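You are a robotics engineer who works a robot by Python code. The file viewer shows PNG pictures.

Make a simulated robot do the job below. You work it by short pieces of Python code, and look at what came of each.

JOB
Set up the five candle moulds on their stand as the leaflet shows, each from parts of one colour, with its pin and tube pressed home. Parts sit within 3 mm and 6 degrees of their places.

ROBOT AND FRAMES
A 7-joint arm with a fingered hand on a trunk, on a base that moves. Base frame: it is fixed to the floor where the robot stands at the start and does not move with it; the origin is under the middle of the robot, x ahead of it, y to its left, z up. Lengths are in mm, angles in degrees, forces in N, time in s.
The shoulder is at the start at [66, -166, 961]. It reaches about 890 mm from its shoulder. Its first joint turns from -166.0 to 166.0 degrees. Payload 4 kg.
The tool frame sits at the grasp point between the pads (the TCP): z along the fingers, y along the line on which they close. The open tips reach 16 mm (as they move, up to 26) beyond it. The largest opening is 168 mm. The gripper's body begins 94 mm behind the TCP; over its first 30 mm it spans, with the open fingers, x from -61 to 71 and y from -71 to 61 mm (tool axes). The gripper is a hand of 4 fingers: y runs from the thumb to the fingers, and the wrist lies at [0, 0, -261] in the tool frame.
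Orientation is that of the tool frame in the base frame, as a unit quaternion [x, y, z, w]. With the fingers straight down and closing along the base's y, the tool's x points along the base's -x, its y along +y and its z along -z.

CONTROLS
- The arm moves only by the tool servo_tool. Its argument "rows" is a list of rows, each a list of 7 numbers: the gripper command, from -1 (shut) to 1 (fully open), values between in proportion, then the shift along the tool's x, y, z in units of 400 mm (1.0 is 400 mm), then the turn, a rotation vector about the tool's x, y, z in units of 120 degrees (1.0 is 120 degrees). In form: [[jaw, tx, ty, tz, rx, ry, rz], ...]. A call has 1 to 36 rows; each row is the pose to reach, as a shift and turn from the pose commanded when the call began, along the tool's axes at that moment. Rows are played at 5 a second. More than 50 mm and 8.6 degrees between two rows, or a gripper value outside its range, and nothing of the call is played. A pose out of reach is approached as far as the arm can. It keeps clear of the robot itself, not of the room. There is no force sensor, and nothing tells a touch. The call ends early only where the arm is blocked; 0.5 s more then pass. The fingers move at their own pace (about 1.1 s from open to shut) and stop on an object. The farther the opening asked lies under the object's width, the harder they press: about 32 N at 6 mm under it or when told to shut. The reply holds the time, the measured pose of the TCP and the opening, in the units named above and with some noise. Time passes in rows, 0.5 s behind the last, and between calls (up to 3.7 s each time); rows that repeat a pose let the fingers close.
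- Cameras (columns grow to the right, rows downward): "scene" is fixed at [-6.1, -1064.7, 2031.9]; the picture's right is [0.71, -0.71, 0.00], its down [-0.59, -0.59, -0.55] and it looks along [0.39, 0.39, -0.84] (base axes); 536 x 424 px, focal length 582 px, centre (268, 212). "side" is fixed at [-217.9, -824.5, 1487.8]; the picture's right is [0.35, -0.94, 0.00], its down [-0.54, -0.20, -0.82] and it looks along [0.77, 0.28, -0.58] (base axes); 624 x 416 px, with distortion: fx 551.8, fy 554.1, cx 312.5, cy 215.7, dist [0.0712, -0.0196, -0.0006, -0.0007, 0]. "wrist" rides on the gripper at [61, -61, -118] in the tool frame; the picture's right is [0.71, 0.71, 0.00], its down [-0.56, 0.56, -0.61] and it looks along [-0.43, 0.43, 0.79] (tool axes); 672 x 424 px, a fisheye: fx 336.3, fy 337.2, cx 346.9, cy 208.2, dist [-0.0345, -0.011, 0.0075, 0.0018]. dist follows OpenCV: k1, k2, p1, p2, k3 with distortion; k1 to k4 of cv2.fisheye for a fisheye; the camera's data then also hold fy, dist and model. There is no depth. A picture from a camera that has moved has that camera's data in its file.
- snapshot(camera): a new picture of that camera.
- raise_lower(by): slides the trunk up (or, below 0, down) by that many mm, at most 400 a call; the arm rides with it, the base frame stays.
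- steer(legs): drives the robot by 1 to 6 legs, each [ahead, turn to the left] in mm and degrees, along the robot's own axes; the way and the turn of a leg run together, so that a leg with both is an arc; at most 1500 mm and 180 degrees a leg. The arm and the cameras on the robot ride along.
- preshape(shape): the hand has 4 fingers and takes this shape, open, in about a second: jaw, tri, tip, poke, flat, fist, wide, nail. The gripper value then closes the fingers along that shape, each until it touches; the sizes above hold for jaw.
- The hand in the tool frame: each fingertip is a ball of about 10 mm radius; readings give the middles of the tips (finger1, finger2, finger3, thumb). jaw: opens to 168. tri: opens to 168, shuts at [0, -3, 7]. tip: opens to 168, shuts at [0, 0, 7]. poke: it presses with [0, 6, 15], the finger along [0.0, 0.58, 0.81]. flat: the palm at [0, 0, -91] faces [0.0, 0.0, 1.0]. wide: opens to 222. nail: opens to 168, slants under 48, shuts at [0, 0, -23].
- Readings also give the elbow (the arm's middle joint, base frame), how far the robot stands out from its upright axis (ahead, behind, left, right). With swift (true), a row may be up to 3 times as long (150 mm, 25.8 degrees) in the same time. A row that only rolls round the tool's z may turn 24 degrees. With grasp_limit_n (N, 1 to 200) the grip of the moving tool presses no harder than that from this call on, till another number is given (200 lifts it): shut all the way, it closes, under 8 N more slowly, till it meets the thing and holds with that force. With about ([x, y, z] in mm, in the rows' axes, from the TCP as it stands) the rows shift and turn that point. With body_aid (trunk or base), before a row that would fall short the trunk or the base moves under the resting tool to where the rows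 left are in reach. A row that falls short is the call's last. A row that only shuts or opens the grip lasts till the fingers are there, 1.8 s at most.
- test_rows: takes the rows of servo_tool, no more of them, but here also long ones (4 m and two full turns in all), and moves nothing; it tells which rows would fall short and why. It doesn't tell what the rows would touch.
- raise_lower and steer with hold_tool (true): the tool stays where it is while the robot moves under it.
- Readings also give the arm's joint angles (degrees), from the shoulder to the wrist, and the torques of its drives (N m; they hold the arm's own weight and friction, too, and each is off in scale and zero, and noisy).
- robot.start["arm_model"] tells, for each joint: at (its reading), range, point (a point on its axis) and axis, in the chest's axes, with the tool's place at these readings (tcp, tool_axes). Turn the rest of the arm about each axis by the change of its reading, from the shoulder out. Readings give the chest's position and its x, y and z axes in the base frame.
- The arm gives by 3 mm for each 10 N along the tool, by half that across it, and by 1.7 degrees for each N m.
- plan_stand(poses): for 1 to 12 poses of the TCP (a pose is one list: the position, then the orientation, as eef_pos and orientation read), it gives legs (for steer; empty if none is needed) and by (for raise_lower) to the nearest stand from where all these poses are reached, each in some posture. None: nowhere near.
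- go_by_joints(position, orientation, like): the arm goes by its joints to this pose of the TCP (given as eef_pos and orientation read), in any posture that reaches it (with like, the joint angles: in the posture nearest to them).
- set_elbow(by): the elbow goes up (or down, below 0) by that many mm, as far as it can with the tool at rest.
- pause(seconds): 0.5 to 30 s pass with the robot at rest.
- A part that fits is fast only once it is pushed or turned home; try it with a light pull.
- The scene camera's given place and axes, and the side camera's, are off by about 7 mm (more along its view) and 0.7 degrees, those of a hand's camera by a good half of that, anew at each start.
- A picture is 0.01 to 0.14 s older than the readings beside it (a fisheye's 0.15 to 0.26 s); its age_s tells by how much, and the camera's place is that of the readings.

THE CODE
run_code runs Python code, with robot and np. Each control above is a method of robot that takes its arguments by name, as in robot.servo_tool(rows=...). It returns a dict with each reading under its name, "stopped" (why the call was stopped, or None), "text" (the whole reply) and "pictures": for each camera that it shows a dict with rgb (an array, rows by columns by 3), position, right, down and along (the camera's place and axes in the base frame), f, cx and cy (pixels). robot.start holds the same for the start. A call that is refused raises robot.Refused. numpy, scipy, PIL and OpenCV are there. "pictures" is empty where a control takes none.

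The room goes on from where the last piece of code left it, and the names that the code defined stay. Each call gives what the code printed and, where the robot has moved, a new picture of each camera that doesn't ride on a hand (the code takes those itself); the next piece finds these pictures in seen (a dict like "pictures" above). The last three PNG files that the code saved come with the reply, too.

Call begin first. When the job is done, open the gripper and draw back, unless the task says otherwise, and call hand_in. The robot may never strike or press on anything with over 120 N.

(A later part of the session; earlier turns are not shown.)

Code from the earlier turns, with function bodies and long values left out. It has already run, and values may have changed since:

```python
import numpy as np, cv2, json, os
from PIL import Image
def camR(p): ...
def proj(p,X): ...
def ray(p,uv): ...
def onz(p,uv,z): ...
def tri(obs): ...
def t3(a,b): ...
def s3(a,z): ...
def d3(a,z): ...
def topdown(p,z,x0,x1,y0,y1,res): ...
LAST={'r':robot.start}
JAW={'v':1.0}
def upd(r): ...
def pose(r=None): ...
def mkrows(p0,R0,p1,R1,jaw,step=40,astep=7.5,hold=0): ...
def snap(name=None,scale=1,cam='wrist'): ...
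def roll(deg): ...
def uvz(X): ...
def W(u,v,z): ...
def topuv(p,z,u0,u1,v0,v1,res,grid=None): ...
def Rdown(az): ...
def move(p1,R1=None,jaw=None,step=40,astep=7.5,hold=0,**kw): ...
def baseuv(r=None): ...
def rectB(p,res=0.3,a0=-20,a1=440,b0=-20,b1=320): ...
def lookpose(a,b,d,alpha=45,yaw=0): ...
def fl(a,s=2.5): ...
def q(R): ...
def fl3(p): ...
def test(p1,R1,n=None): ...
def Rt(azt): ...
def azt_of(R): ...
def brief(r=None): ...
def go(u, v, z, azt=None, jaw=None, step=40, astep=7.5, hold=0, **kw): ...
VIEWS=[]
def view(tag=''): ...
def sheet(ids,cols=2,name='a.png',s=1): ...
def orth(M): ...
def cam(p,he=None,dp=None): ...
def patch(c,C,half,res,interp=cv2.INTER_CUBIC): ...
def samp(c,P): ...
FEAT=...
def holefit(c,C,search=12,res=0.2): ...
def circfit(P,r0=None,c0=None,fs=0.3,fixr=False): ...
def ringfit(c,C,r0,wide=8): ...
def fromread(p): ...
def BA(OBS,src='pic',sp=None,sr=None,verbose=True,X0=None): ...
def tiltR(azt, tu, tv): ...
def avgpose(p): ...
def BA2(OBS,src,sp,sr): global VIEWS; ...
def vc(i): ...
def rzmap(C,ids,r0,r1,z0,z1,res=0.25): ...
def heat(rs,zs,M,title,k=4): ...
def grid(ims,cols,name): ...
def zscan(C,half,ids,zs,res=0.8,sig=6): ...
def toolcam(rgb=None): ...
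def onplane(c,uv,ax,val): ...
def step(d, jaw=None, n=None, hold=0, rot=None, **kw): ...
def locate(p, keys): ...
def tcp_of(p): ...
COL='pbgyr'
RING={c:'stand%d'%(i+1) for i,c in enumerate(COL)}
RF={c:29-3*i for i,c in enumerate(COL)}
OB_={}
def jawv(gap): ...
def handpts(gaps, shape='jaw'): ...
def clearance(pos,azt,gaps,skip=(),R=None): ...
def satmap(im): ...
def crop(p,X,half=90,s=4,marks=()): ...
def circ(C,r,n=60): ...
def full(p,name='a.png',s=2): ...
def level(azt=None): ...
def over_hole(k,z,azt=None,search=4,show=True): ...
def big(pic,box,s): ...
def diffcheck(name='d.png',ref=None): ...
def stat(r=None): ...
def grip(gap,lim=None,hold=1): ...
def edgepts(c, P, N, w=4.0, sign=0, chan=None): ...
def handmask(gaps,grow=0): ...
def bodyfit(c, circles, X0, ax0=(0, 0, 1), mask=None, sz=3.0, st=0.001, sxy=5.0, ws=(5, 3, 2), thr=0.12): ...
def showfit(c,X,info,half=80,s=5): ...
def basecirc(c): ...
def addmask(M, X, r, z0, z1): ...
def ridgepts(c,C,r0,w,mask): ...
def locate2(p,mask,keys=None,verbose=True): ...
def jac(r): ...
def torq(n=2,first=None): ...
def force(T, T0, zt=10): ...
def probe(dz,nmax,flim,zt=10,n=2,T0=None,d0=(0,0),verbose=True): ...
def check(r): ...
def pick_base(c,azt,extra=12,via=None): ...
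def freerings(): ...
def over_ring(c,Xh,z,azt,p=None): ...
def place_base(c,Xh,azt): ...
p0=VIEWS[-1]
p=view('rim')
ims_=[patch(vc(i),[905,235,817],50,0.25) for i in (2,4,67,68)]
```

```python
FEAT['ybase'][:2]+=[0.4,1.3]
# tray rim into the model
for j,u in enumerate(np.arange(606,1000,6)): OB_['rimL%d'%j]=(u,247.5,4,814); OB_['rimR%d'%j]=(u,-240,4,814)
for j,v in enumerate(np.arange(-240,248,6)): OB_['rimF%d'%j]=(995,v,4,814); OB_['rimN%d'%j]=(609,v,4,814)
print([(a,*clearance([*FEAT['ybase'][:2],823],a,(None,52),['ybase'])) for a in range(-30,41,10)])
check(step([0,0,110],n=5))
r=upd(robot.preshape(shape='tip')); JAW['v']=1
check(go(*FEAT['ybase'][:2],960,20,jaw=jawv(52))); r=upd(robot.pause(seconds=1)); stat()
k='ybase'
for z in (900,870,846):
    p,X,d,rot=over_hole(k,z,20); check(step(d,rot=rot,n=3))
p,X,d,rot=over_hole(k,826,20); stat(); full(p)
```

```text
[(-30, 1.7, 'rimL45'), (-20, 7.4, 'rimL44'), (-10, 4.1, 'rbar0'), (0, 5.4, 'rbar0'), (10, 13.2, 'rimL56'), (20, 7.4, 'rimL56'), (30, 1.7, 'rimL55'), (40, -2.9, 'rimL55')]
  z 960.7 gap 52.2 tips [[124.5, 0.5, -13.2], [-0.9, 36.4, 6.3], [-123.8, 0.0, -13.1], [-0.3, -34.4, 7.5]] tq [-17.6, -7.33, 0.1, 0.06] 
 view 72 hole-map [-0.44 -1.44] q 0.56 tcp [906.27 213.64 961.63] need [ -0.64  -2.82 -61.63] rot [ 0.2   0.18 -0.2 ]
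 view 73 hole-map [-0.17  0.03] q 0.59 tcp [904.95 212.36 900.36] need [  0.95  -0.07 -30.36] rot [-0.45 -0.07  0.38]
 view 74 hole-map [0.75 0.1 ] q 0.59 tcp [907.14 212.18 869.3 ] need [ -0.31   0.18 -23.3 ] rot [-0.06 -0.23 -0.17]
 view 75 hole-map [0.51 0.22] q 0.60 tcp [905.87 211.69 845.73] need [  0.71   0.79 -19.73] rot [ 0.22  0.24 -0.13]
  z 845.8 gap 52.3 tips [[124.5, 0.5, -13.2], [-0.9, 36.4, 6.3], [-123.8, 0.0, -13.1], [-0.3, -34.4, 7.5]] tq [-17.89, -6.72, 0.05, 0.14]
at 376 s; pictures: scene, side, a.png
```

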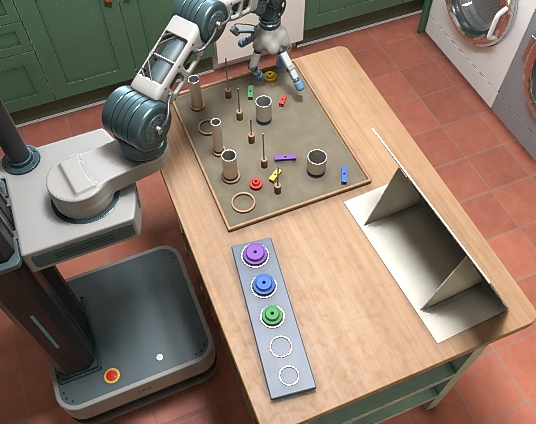

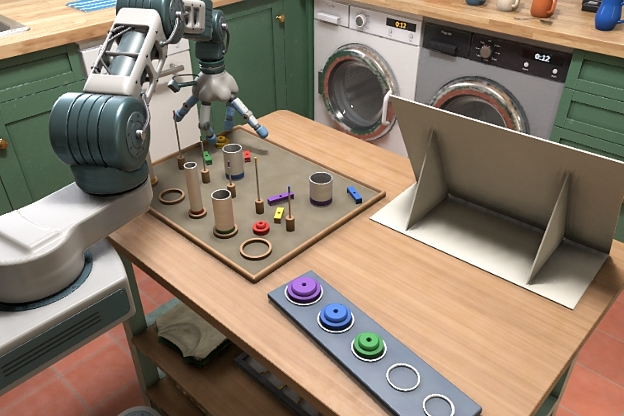

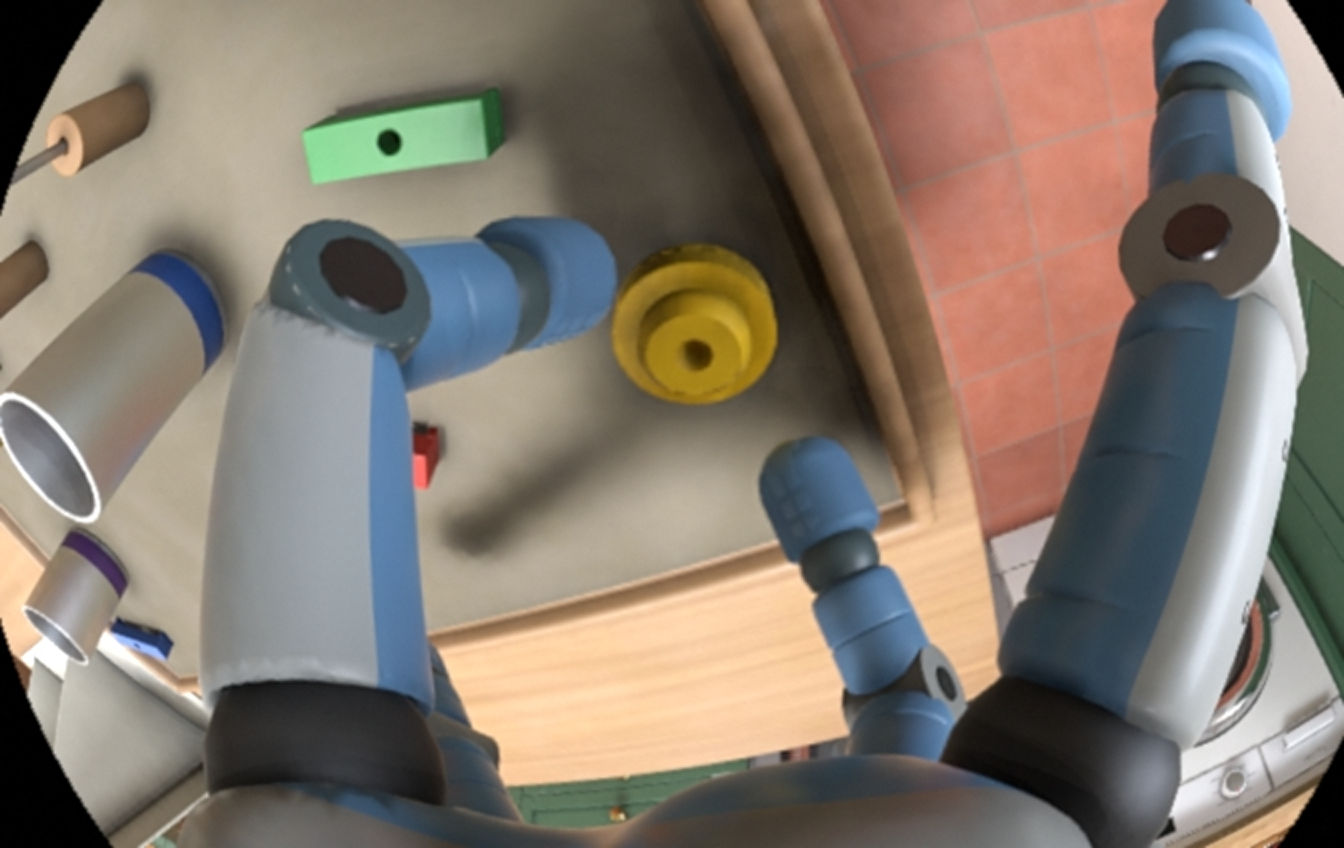

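```python
T0=torq(3)
check(step(d+[0,0,8],rot=rot,n=2)); print(force(torq(2),T0)); check(step([0,0,-8],n=2)); print(force(torq(2),T0))
p,X,d,rot=over_hole(k,826,20)
tot,F,T0=probe(1.0,5,1.6,d0=d[:2] if np.hypot(*d[:2])>0.7 else (0,0))
step([0,0,0.3*max(F[2],0)])
grip(30,10); check(step([0,0,8],n=2)); check(step([0,0,22],n=2)); stat()
def inhand_base(c,gaps):
    p=view('held'); tc=toolcam(p['rgb']); M=handmask(gaps)
    Xh,ax,info=bodyfit(tc,[(4.0,0,0),(RF[c]-9,0,0),(RF[c],-20,1),(RF[c],-8,0)],[0,0,-3.2],(0,0,-1),M,st=3,sz=0.7); print('in hand',Xh,np.degrees(ax[:2]),info['n'])
    Image.fromarray(showfit(tc,Xh,info)).save('b.png'); full(p); return Xh,ax
Xh,ax=inhand_base('y',(None,40))
```

```text
[-0.02 -0.07  0.09]
[-0.04 -0.01  0.1 ]
 view 76 hole-map [ 0.05 -0.23] q 0.58 tcp [906.66 212.85 826.17] need [-0.55 -0.82 -0.17] rot [ 0.04 -0.16  0.37]
  down 1.0 z 825.0 F [-0.11 -0.06  0.38] gap 52.3 [-13.2, 6.3, -13.1, 7.5]
  down 2.0 z 825.8 F [-0.13 -0.16  0.23] gap 52.3 [-13.2, 6.3, -13.1, 7.5]
  down 3.0 z 823.5 F [-0.05 -0.21  0.98] gap 52.3 [-13.2, 6.3, -13.1, 7.5]
  down 4.0 z 823.4 F [0.54 0.51 2.65] gap 52.3 [-13.2, 6.3, -13.1, 7.5]
  z 823.0 gap 39.9 tips [[109.2, 0.6, -1.1], [0.1, 26.0, 4.7], [-108.8, -0.1, -0.8], [0.2, -27.3, 5.5]] tq [-18.18, -6.81, 0.06, 0.06] 
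  z 852.1 gap 38.8 tips [[97.1, -0.6, 4.3], [0.2, 24.9, 4.9], [-97.0, 0.2, 5.2], [-0.5, -27.2, 6.0]] tq [-17.6, -6.87, 0.06, 0.17] 
in hand [-0.19 -0.42 -2.48] [-0.47 -0.74] [(15, 24, -0.56), (38, 46, -0.23), (23, 26, 0.44), (58, 68, 0.05)]
at 389 s; pictures: scene, side, b.png, a.png
```

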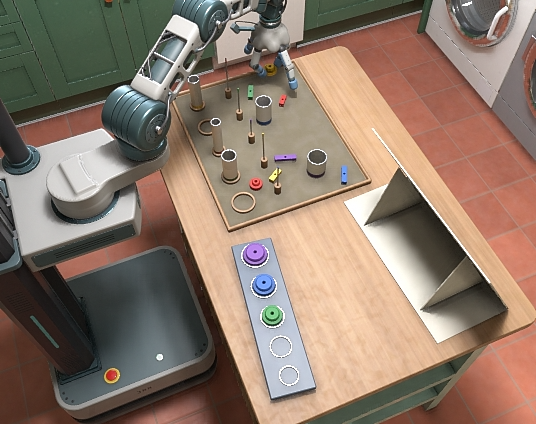

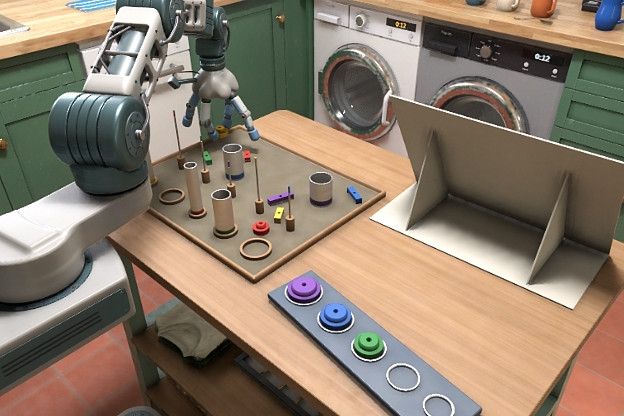

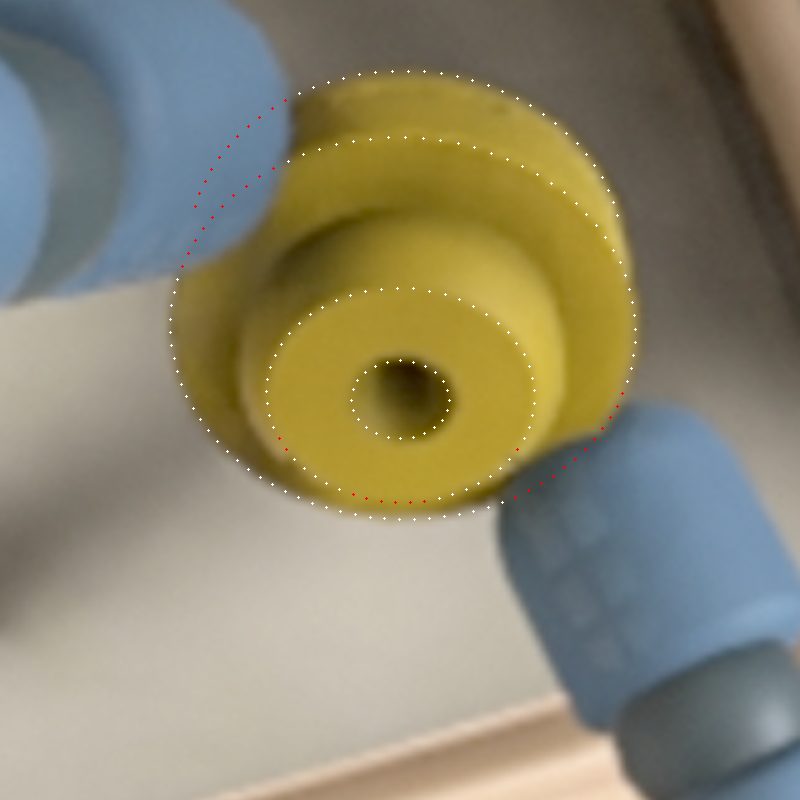

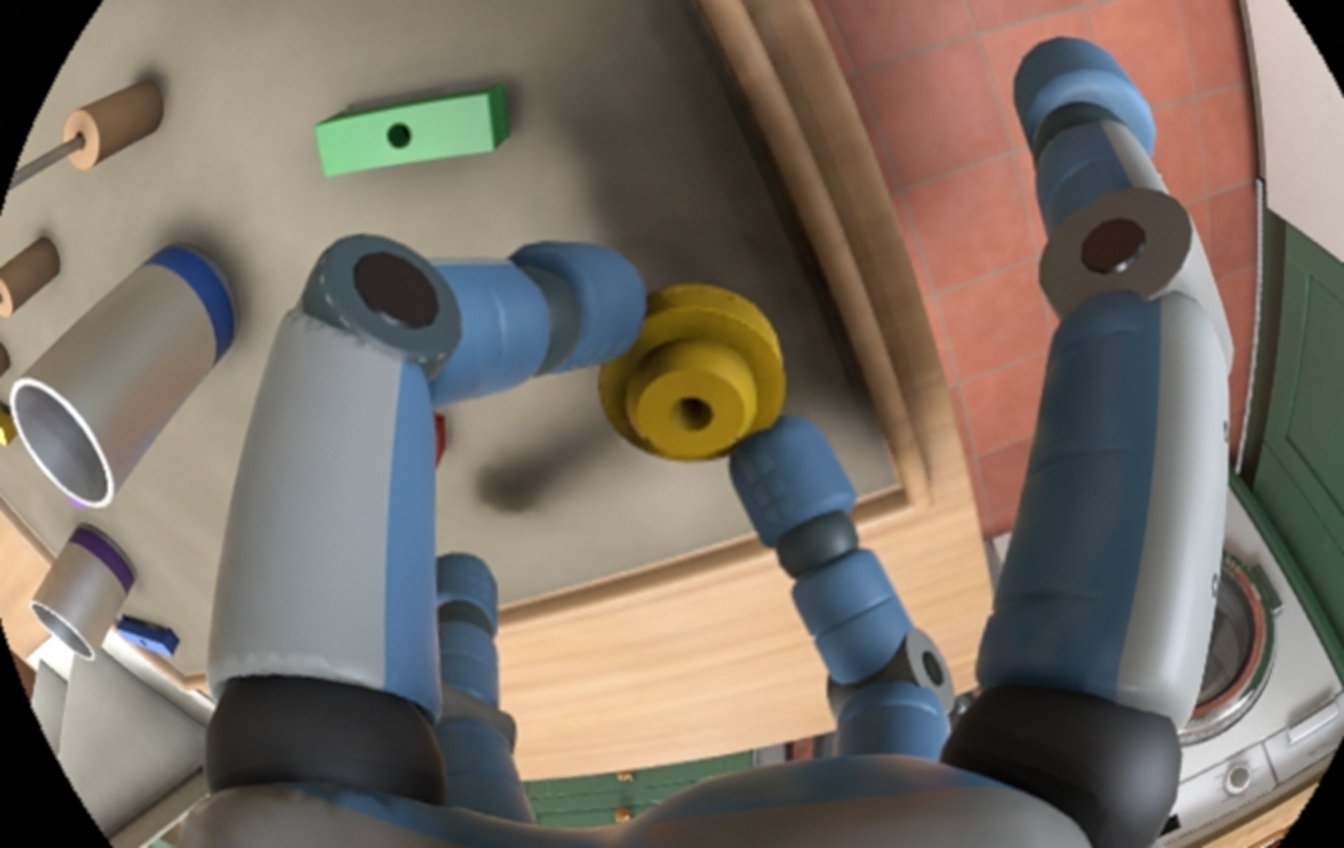

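```python
def gaps_now():
    f=LAST['r']['fingertips']; return (2*((f[0][0]-f[2][0])/2-9.5)+(6 if f[0][0]<60 else 0),LAST['r']['finger_gap'])
def over_ring(c,Xh,z,azt,p=None):
    p=p or view('ring'); M=addmask(handmask(gaps_now(),1),Xh,RF[c]+1,Xh[2],Xh[2]+21)
    locate2(p,M,freerings()); t,Rw=tcp_of(p); B=t+Rw@(Xh+[0,0,20])
    d=np.array([*(FEAT[RING[c]]-B)[:2],z-B[2]]); rot=level(azt); print(' view',p['id'],'tcp',t,'bottom',B,'need',d,'rot',rot)
    return p,d,rot
place_base('y',Xh,-52)
```

```text
z 899.3 gap 37.8 tips [[97.1, -0.6, 4.3], [0.7, 25.5, 6.4], [-97.0, 0.2, 5.2], [-0.5, -27.2, 6.0]] tq [-12.85, -5.78, 0.2, 0.03] 
  locate {'4': 51, '5': 0} mad 0.05 dp [-0.34 -0.53  0.15]
 view 78 tcp [ 608.32 -568.78  899.02] bottom [ 608.03 -568.55  881.5 ] need [ -0.93  -1.24 -36.5 ] rot [-0.05  0.38  0.11]
  locate {'4': 35, '5': 41} mad 0.13 dp [ 0.05  0.39 -0.05]
 view 79 tcp [ 607.41 -570.39  863.11] bottom [ 606.99 -570.1   845.59] need [  0.11   0.31 -20.59] rot [-0.25 -0.04  0.07]
  down 1.2 z 836.7 F [0.04 0.06 0.07] gap 37.8 [4.3, 5.3, 5.2, 6.0]
  down 2.4 z 837.0 F [0.09 0.06 0.11] gap 37.8 [4.3, 5.3, 5.2, 6.0]
  down 3.6 z 834.6 F [0.09 0.13 0.01] gap 37.8 [4.3, 5.3, 5.2, 6.0]
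  down 4.8 z 835.1 F [-0.05  0.09  0.22] gap 37.7 [4.3, 5.3, 5.2, 6.0]
  down 6.0 z 834.7 F [-0.15 -1.12  2.22] gap 38.2 [4.3, 5.3, 5.2, 6.0]
  z 834.4 gap 38.2 tips [[97.9, 0.4, 4.2], [0.5, 24.7, 5.3], [-98.1, 0.8, 6.0], [-0.4, -28.8, 6.7]] tq [-13.33, -5.43, 0.07, 0.11] 
  z 834.2 gap 50.9 tips [[123.0, -0.2, -12.2], [0.5, 33.4, 7.2], [-124.2, 0.0, -12.3], [-0.3, -35.9, 7.2]] tq [-13.67, -5.5, 0.1, 0.09] 
placed offset [-0.34  1.02] 0.5586032338620021
at 412 s; pictures: scene, side, b.png, a.png
```

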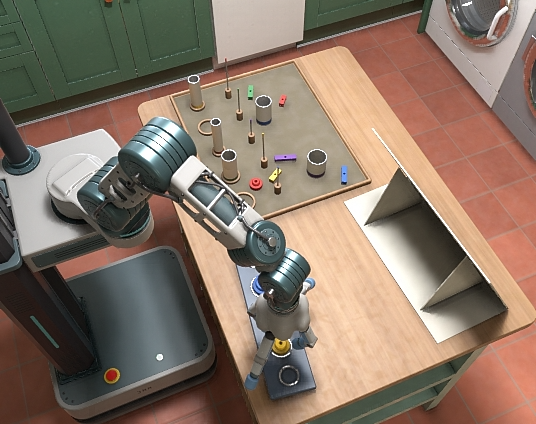

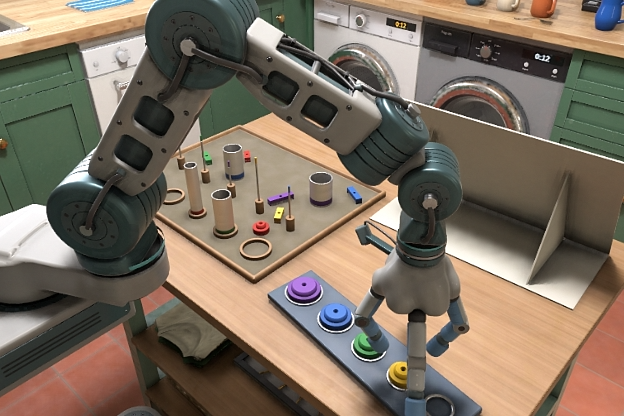

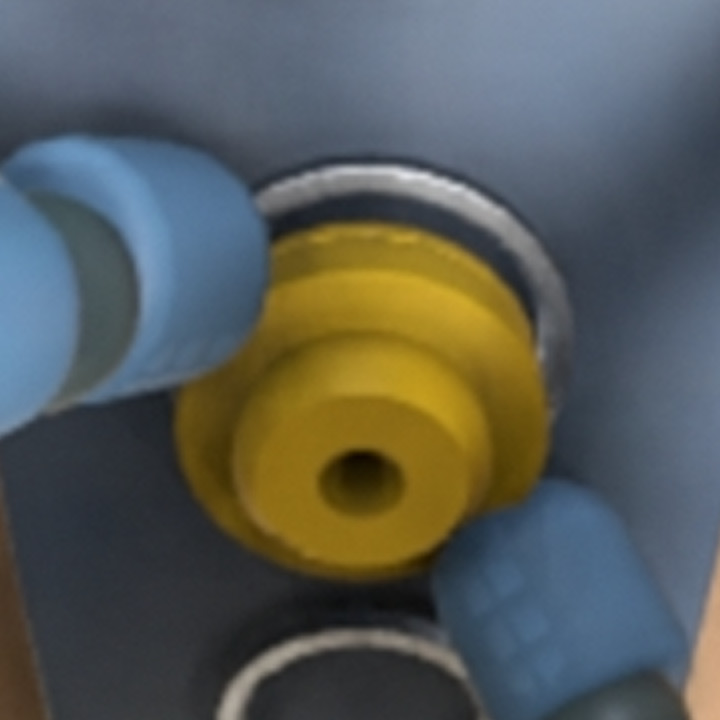

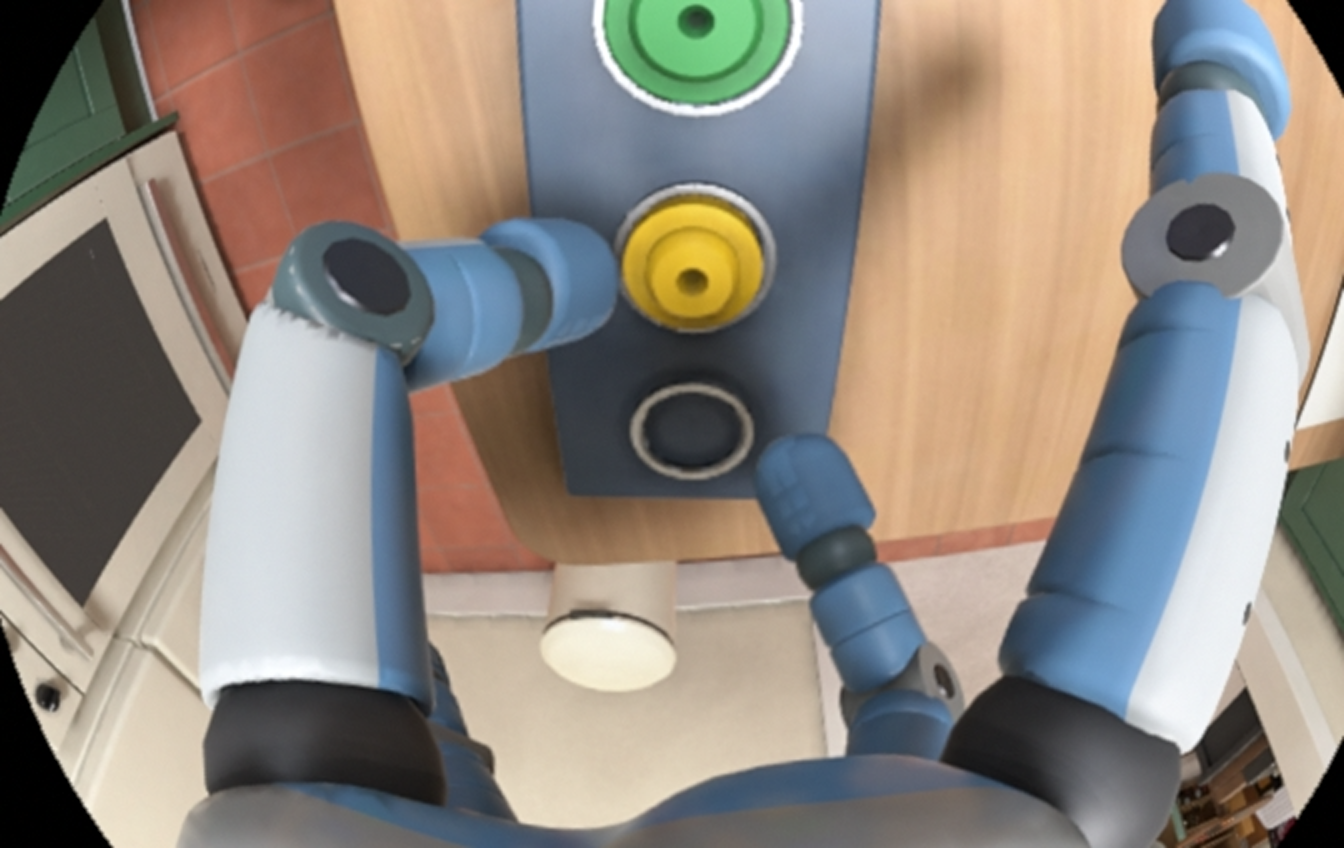

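```python
for nm,(u,v,r) in {'wp':(670,-179,30),'wg':(670,-87,24),'wr':(670,5,18),'wb':(670,97,27),'wy':(670,189,21)}.items():
    for j,P in enumerate(circ([u,v,0],r,30)): OB_['%s%d'%(nm,j)]=(P[0],P[1],3,814)
def clear_tip(pos,a,g,skip,R=None): return min(clearance(pos,a,(None,g),skip,R),clearance(pos,a,(175,g),skip,R))
res=[(a,*clear_tip([*FEAT['rbase'][:2],823],a,44,['rbase'])) for a in range(-120,140,4)]
print([x for x in res if x[1]>-2])
ims_=[patch(vc(i),[720,-140,814],110,0.4) for i in (1,6,3)]
grid(ims_,3,'b.png')
```

```text
[(-104, -0.9, 'wp1'), (-100, 0.4, 'rimN20'), (-96, -0.4, 'rimN18'), (-92, -1.0, 'rimN17'), (-88, -1.1, 'rimN16'), (-84, -0.7, 'ypin'), (-80, 0.2, 'rimN14'), (-76, 1.6, 'rimN13'), (-72, -1.8, 'wp14'), (76, -0.9, 'wp1'), (80, 0.4, 'rimN20'), (84, -0.4, 'rimN18'), (88, -1.0, 'rimN17'), (92, -1.1, 'rimN16'), (96, -0.7, 'rimN15'), (100, 0.2, 'rimN14'), (104, 1.6, 'rimN13'), (108, -1.8, 'wp14')]
at 412 s; pictures: b.png
```

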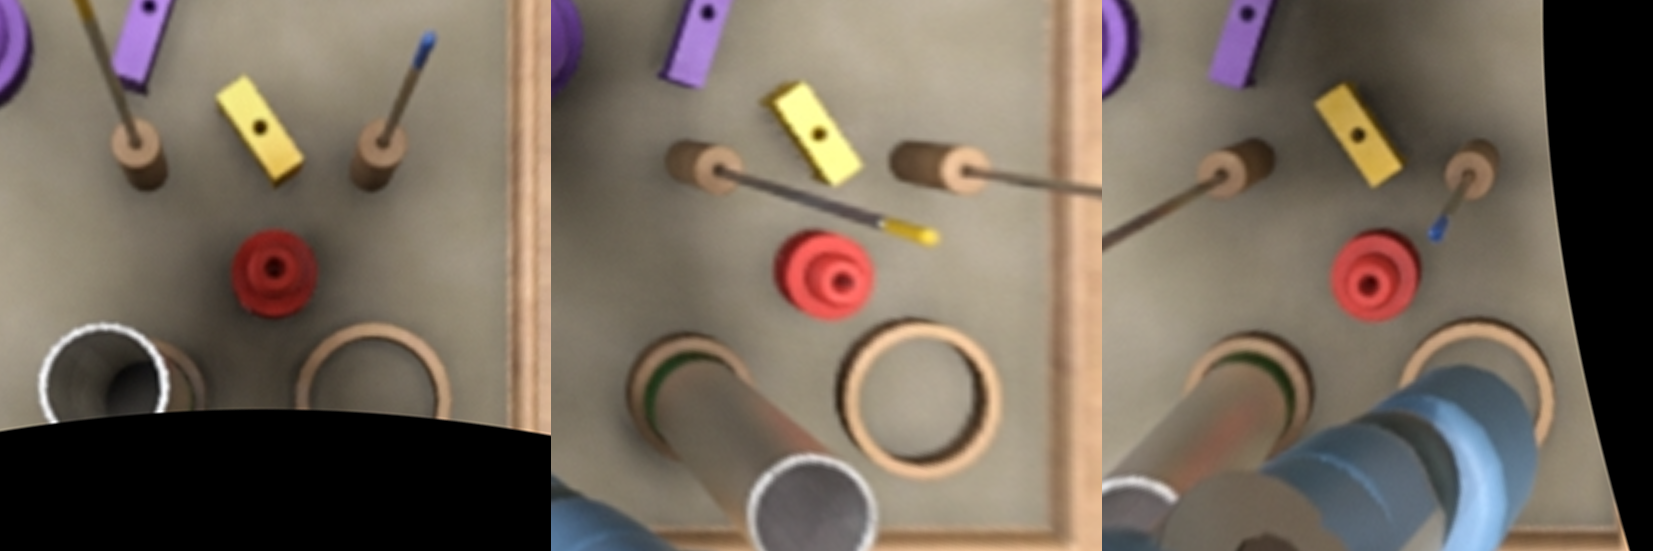

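```python
k='rbase'; A=100
t=uvz(pose()[0]); check(go(t[0],t[1],1000)); check(go(660,-380,1000,20)); check(go(*FEAT[k][:2],1000,A,jaw=jawv(45)))
p,X,d,rot=over_hole(k,950,A); check(step(d,rot=rot,n=3)); T0=torq(3)
for z in (920,890,865):
    p,X,d,rot=over_hole(k,z,A)
    if np.hypot(*d[:2])>4: raise RuntimeError('moved')
    T0=torq(2); check(step(d,rot=rot,n=3)); print(force(torq(2),T0))
p,X,d,rot=over_hole(k,848,A); full(p); stat()
```

```text
view 82 hole-map [ 0.31 -0.16] q 0.61 tcp [ 722.33 -139.18 1000.88] need [ -1.52  -0.32 -50.88] rot [0.03 0.34 0.38]
 view 83 hole-map [0.3  1.25] q 0.63 tcp [ 720.   -138.91  950.62] need [  0.8    0.82 -30.62] rot [-0.14 -0.22 -0.16]
[-0.19  0.2   0.13]
 view 84 hole-map [ 0.49 -0.17] q 0.64 tcp [ 722.04 -139.03  918.84] need [ -1.05  -0.49 -28.84] rot [ 0.06  0.19 -0.09]
[-0.    0.24 -0.22]
 view 85 hole-map [0.05 0.65] q 0.68 tcp [ 719.51 -139.3   891.55] need [  1.04   0.6  -26.55] rot [ 0.11 -0.01  0.38]
[-0.08 -0.05 -0.29]
 view 86 hole-map [-0.06 -0.14] q 0.64 tcp [ 720.82 -138.71  863.81] need [ -0.38  -0.77 -15.81] rot [ 0.16  0.01 -0.17]
  z 863.8 gap 43.7 tips [[123.8, 0.5, -13.4], [-0.2, 32.1, 6.8], [-123.2, -0.1, -12.5], [-0.3, -32.1, 6.9]] tq [-9.45, -5.19, 0.13, 0.1]
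at 429 s; pictures: scene, side, a.png
```

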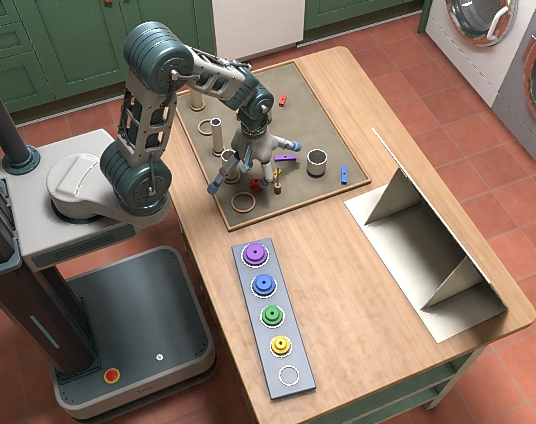

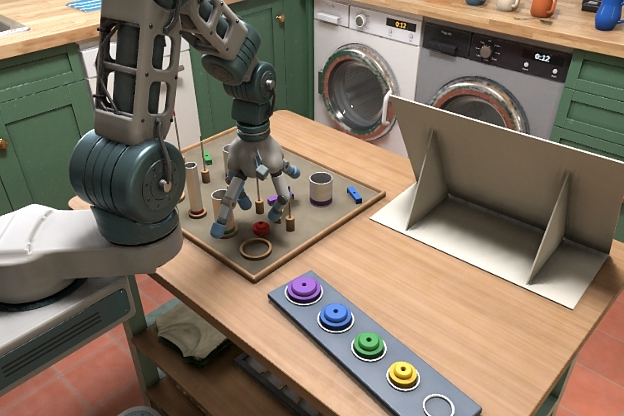

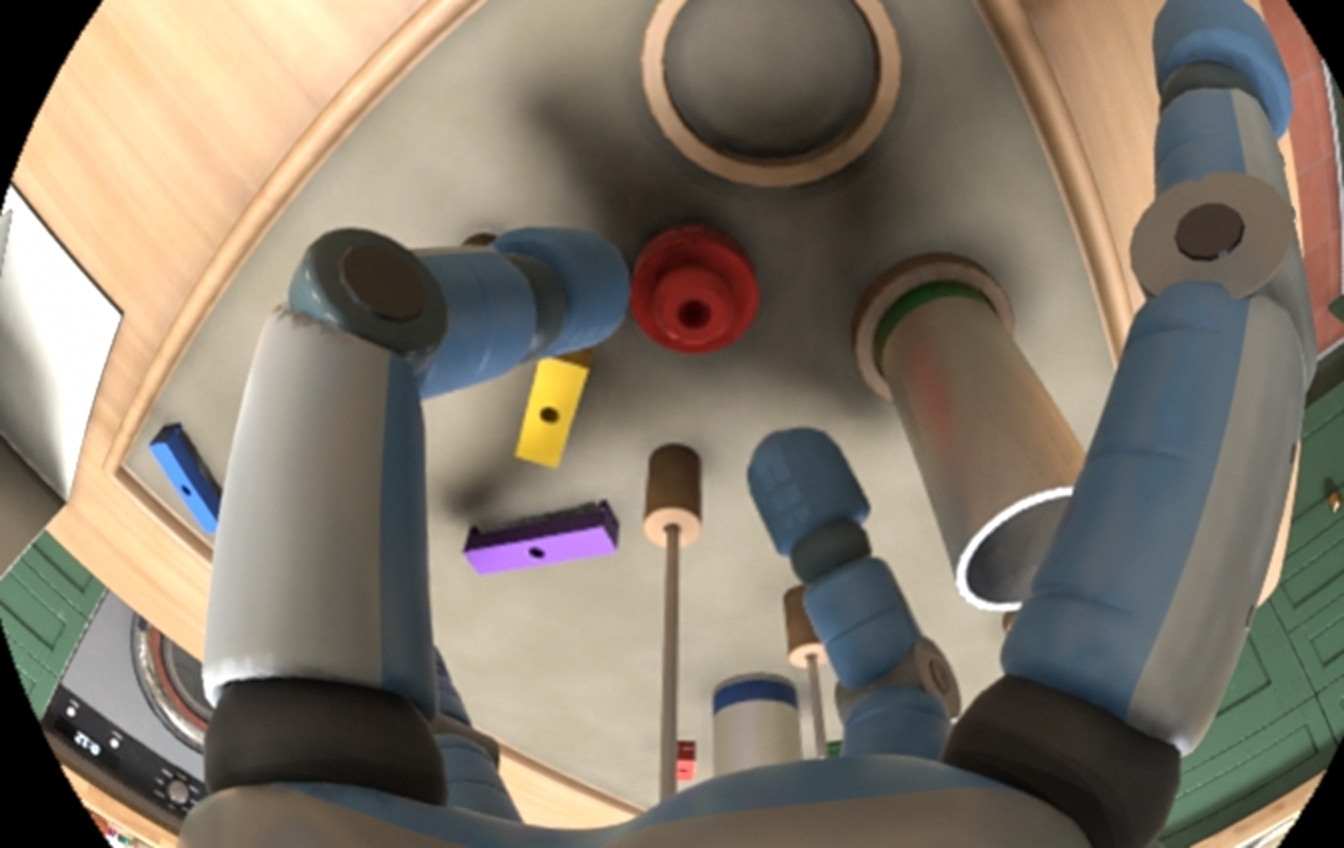

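```python
T0=torq(4); step([d[0],d[1],-6]); 
for i in range(5):
    step([0,0,-6.3]); F=force(torq(2),T0); print(LAST['r']['eef_pos'][2],F)
    if np.linalg.norm(F)>1.5: raise RuntimeError('touch')
p,X,d,rot=over_hole(k,826,A); full(p,'c.png')
tot,F,T0=probe(1.0,5,1.5,d0=d[:2] if np.hypot(*d[:2])>0.7 else (0,0))
step([0,0,0.3*max(F[2],0)])
JAW['v']=jawv(24); j=JAW['v']
r=upd(robot.servo_tool(rows=[[j,0,0,0,0,0,0],[j,0,0,-3/400,0,0,0],[j,0,0,-8/400,0,0,0],[j,0,0,-16/400,0,0,0],[j,0,0,-25/400,0,0,0]],grasp_limit_n=10)); stat()
Xh,ax=inhand_base('r',(180,34))
```

```text
853.0 [ 0.15  0.13 -0.57]
846.6 [-0.07 -0.05 -0.25]
838.7 [ 0.16  0.01 -0.83]
834.0 [ 0.32 -0.01 -1.08]
826.5 [ 0.23  0.01 -0.73]
 view 87 hole-map [0.03 0.89] q 0.66 tcp [ 721.3  -139.13  826.19] need [-0.77  0.68 -0.19] rot [ 0.12 -0.   -0.14]
  down 1.0 z 825.7 F [ 0.04 -0.05  0.37] gap 43.7 [-13.4, 6.8, -12.5, 6.9]
  down 2.0 z 823.9 F [0.01 0.12 0.14] gap 43.7 [-13.4, 6.8, -12.5, 6.9]
  down 3.0 z 823.5 F [ 0.31 -0.09  1.08] gap 44.3 [-13.4, 6.8, -12.5, 6.9]
  down 4.0 z 823.6 F [-0.58 -0.84  3.07] gap 44.4 [-13.4, 6.8, -12.5, 6.9]
  z 848.6 gap 34.7 tips [[99.5, -0.8, 3.2], [0.6, 23.8, 4.9], [-98.6, -0.5, 4.4], [-0.3, -24.1, 5.8]] tq [-9.45, -4.93, 0.06, 0.16] 
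in hand [-1.58  1.56 -1.94] [0.7  1.27] [(15, 24, -0.68), (21, 29, -0.26), (11, 23, 0.87), (54, 62, -0.01)]
at 445 s; pictures: scene, side, c.png, b.png, a.png
```

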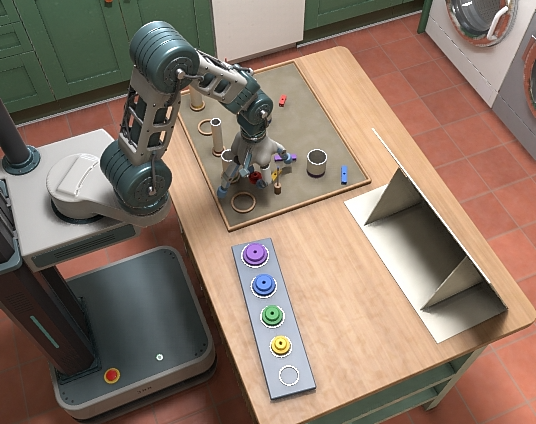

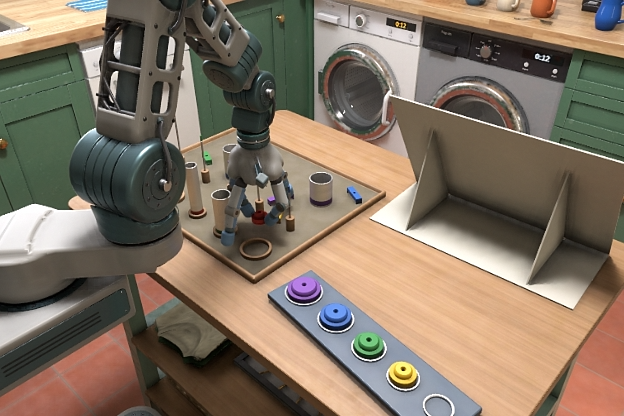

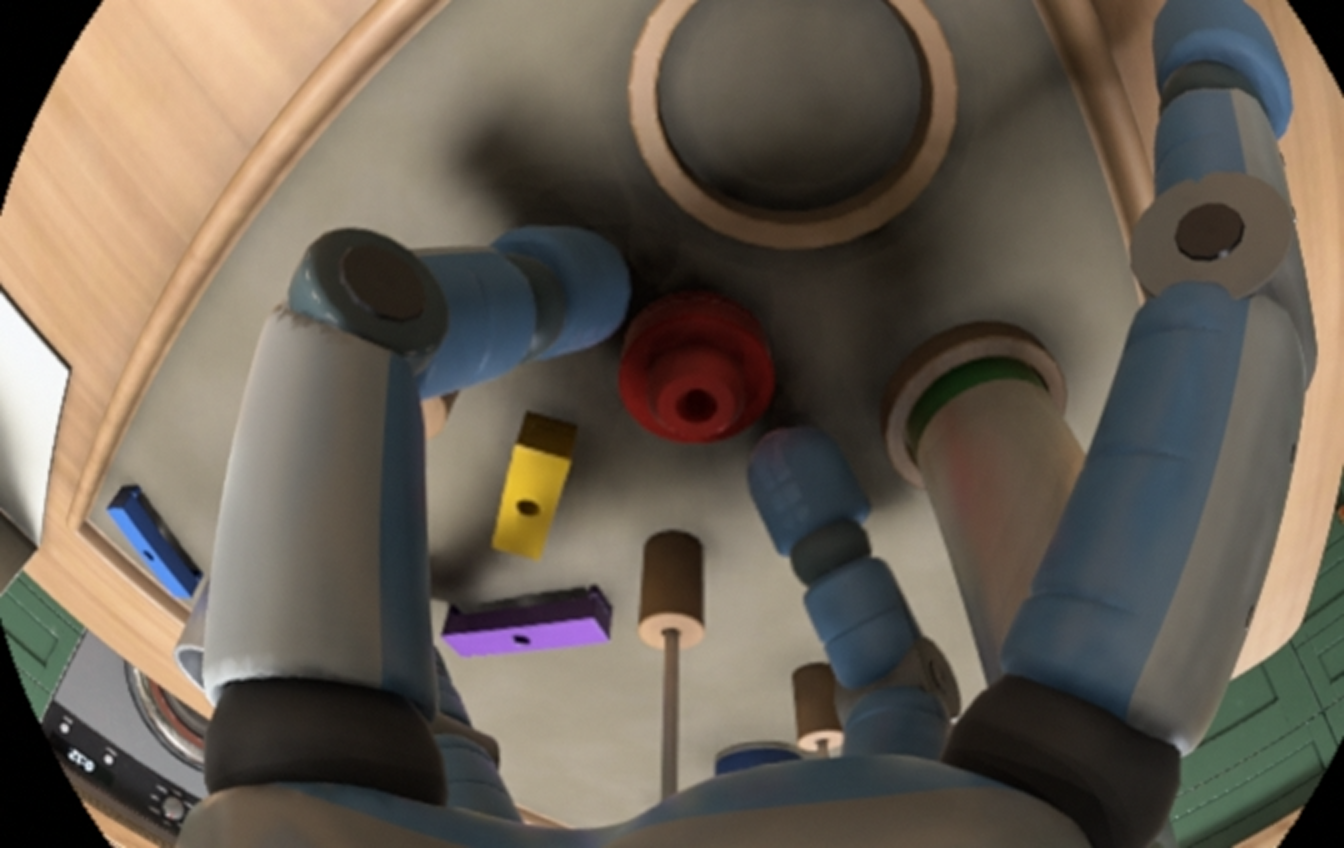

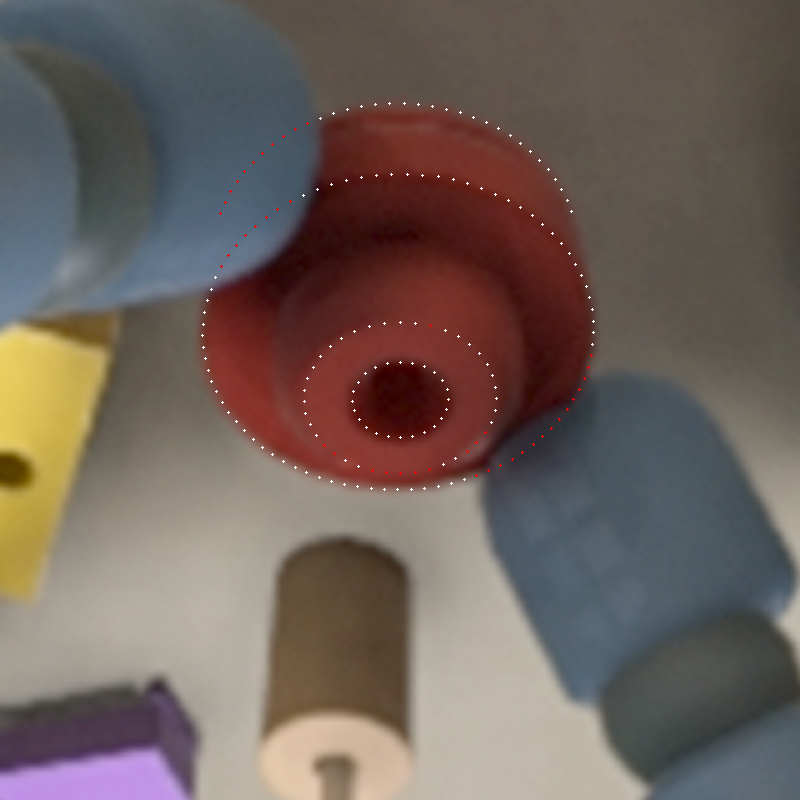

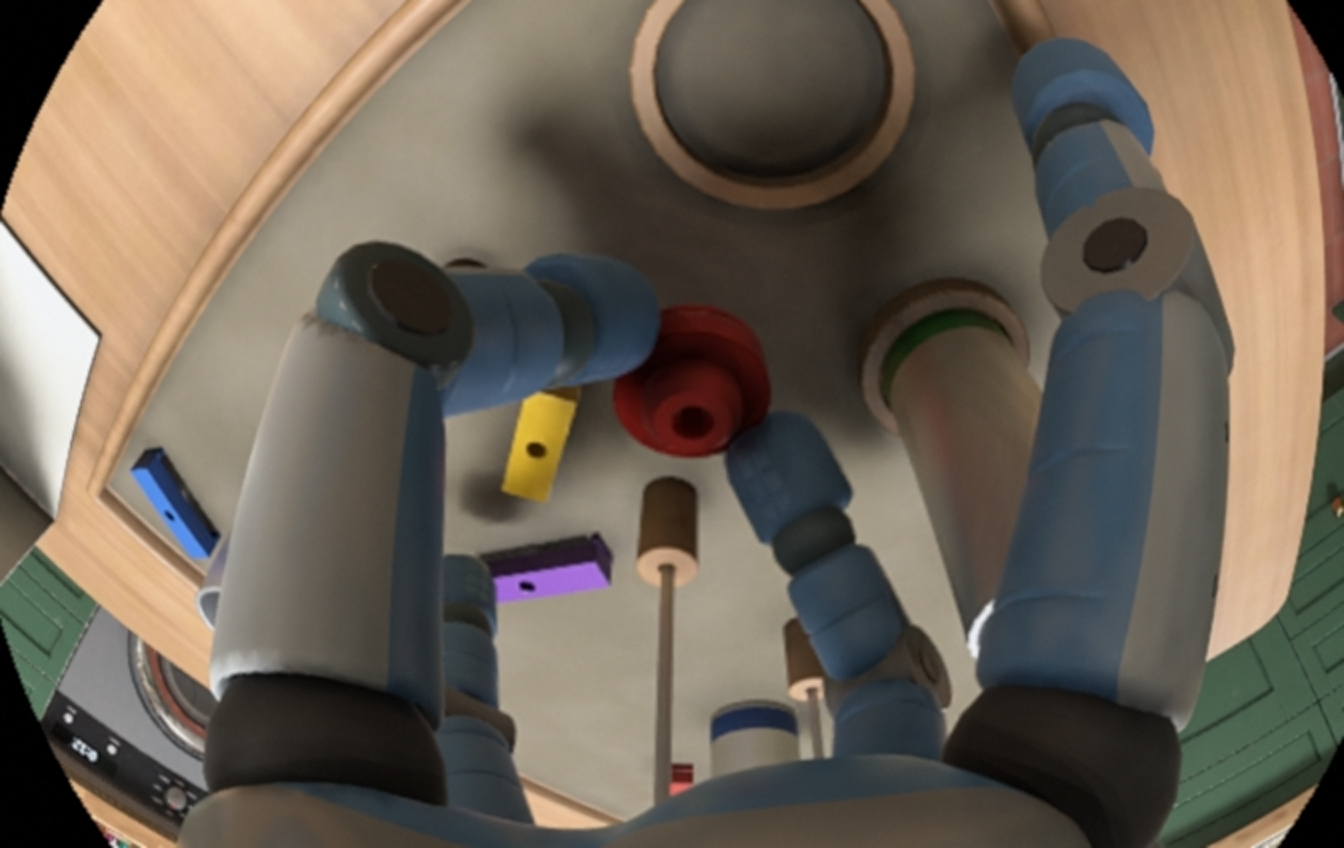

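```python
Xh=np.array([-1.0,1.0,-3.0])
place_base('r',Xh,-52)
```

```text
z 899.8 gap 34.2 tips [[96.6, -0.3, 5.5], [0.6, 22.6, 5.2], [-97.1, 0.4, 5.6], [0.7, -23.9, 6.0]] tq [-15.02, -6.25, 0.17, 0.04] 
  locate {'5': 59} mad 0.05 dp [-0.41 -0.08 -0.05]
 view 89 tcp [ 597.68 -635.75  899.64] bottom [ 597.52 -637.1   882.64] need [  0.5    1.88 -37.64] rot [-0.17  0.02 -0.04]
  locate {'5': 32} mad 0.11 dp [-0.01  0.34 -0.16]
 view 90 tcp [ 598.88 -634.35  862.01] bottom [ 598.71 -635.72  845.  ] need [ -0.7   0.5 -20. ] rot [-0.12  0.03 -0.06]
  down 1.2 z 837.5 F [-0.08  0.07  0.08] gap 34.2 [5.5, 5.2, 5.6, 6.0]
  down 2.4 z 836.7 F [ 0.08  0.02 -0.21] gap 34.2 [5.5, 5.3, 5.6, 4.8]
  down 3.6 z 835.6 F [-0.07  0.   -0.02] gap 34.2 [5.5, 5.3, 5.6, 4.8]
  down 4.8 z 834.2 F [ 0.02 -0.98  0.8 ] gap 34.2 [5.5, 5.3, 5.6, 4.8]
  down 6.0 z 833.8 F [-0.14 -0.76  2.61] gap 34.2 [5.5, 5.3, 5.6, 4.8]
  z 833.9 gap 33.9 tips [[98.2, -0.3, 3.9], [-0.1, 25.0, 5.5], [-97.6, -0.3, 5.2], [0.3, -24.2, 5.1]] tq [-14.23, -4.96, -0.11, 0.33] 
  z 834.0 gap 44.1 tips [[120.3, -0.8, -9.4], [0.2, 31.2, 6.7], [-121.5, -0.1, -10.2], [0.1, -30.7, 6.2]] tq [-15.26, -6.09, 0.08, 0.16] 
placed offset [ 0.47 -0.19] 0.5319128820171468
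at 468 s; pictures: scene, side, b.png, a.png
```

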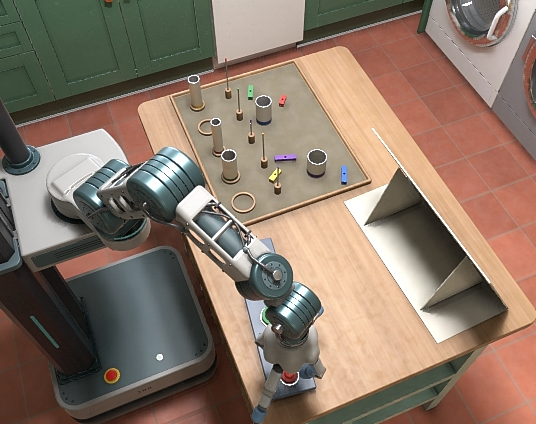

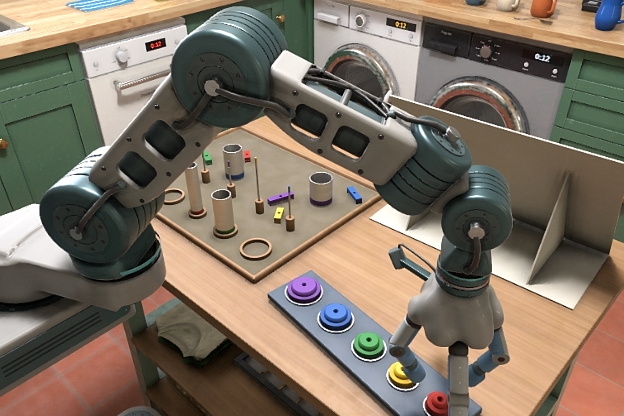

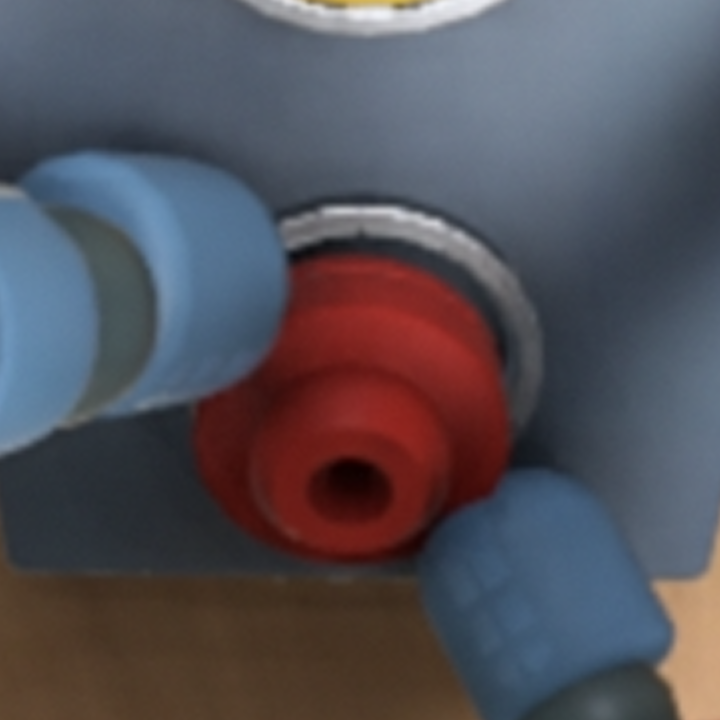

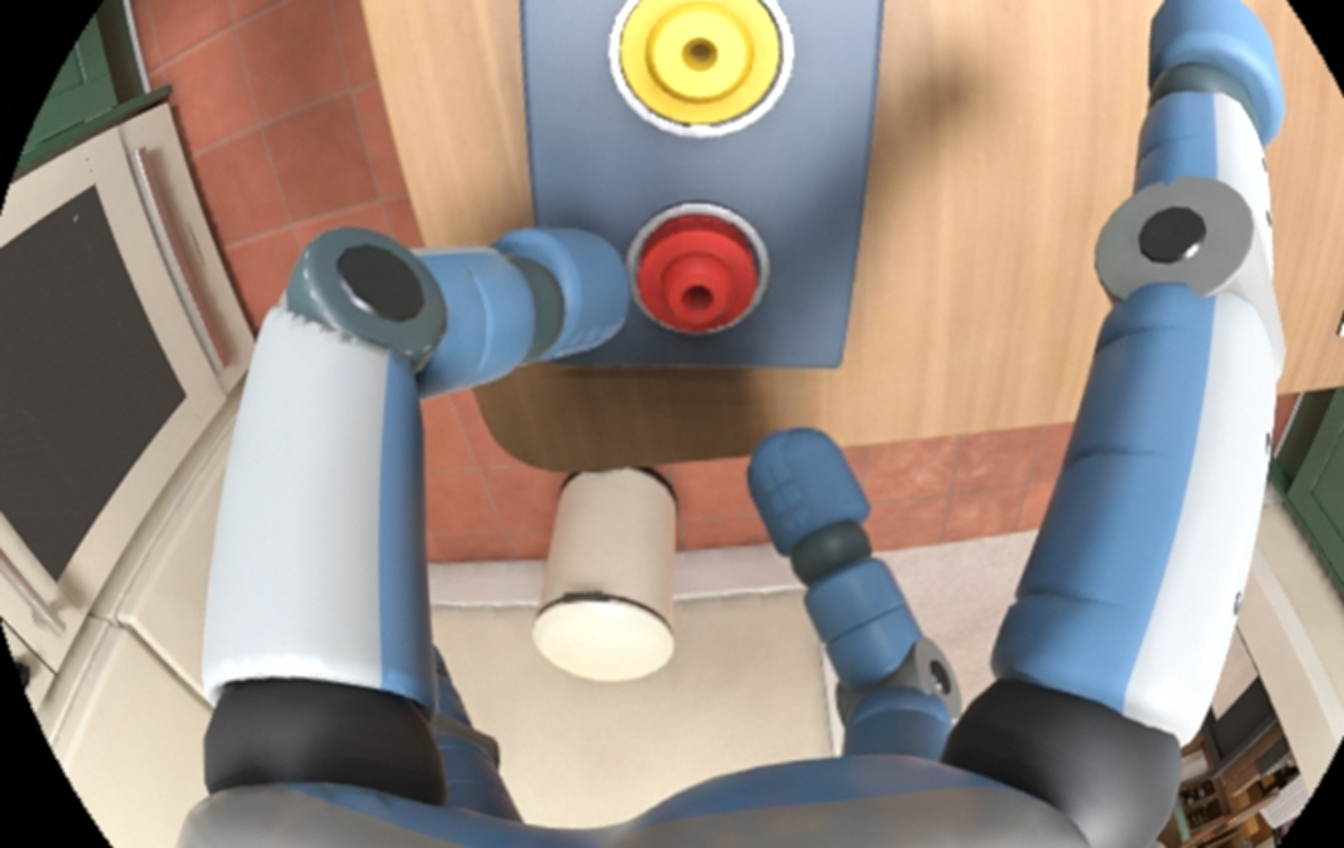

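```python
step([0,0,50]); r=upd(robot.preshape(shape='jaw')); JAW['v']=1
SV=[]
for (u,v,z,a) in [(600,-600,890,-52),(615,-500,890,-52),(632,-380,890,-52),(640,-380,890,38),(625,-490,890,38),(610,-600,890,38),(605,-590,890,115),(625,-450,890,128),(630,-380,890,-130),(612,-500,890,-140),(600,-600,890,-140)]:
    check(go(u,v,z,a)); SV.append(view('bases')['id'])
MO=handmask((168,168),2)
rows=[]
for c in COL: rows.append(np.hstack([patch(vc(i),[*FEAT[RING[c]][:2],837],20,0.28) for i in SV]))
Image.fromarray(np.vstack(rows)).save('a.png')
```

```text
at 498 s; pictures: scene, side, a.png
```

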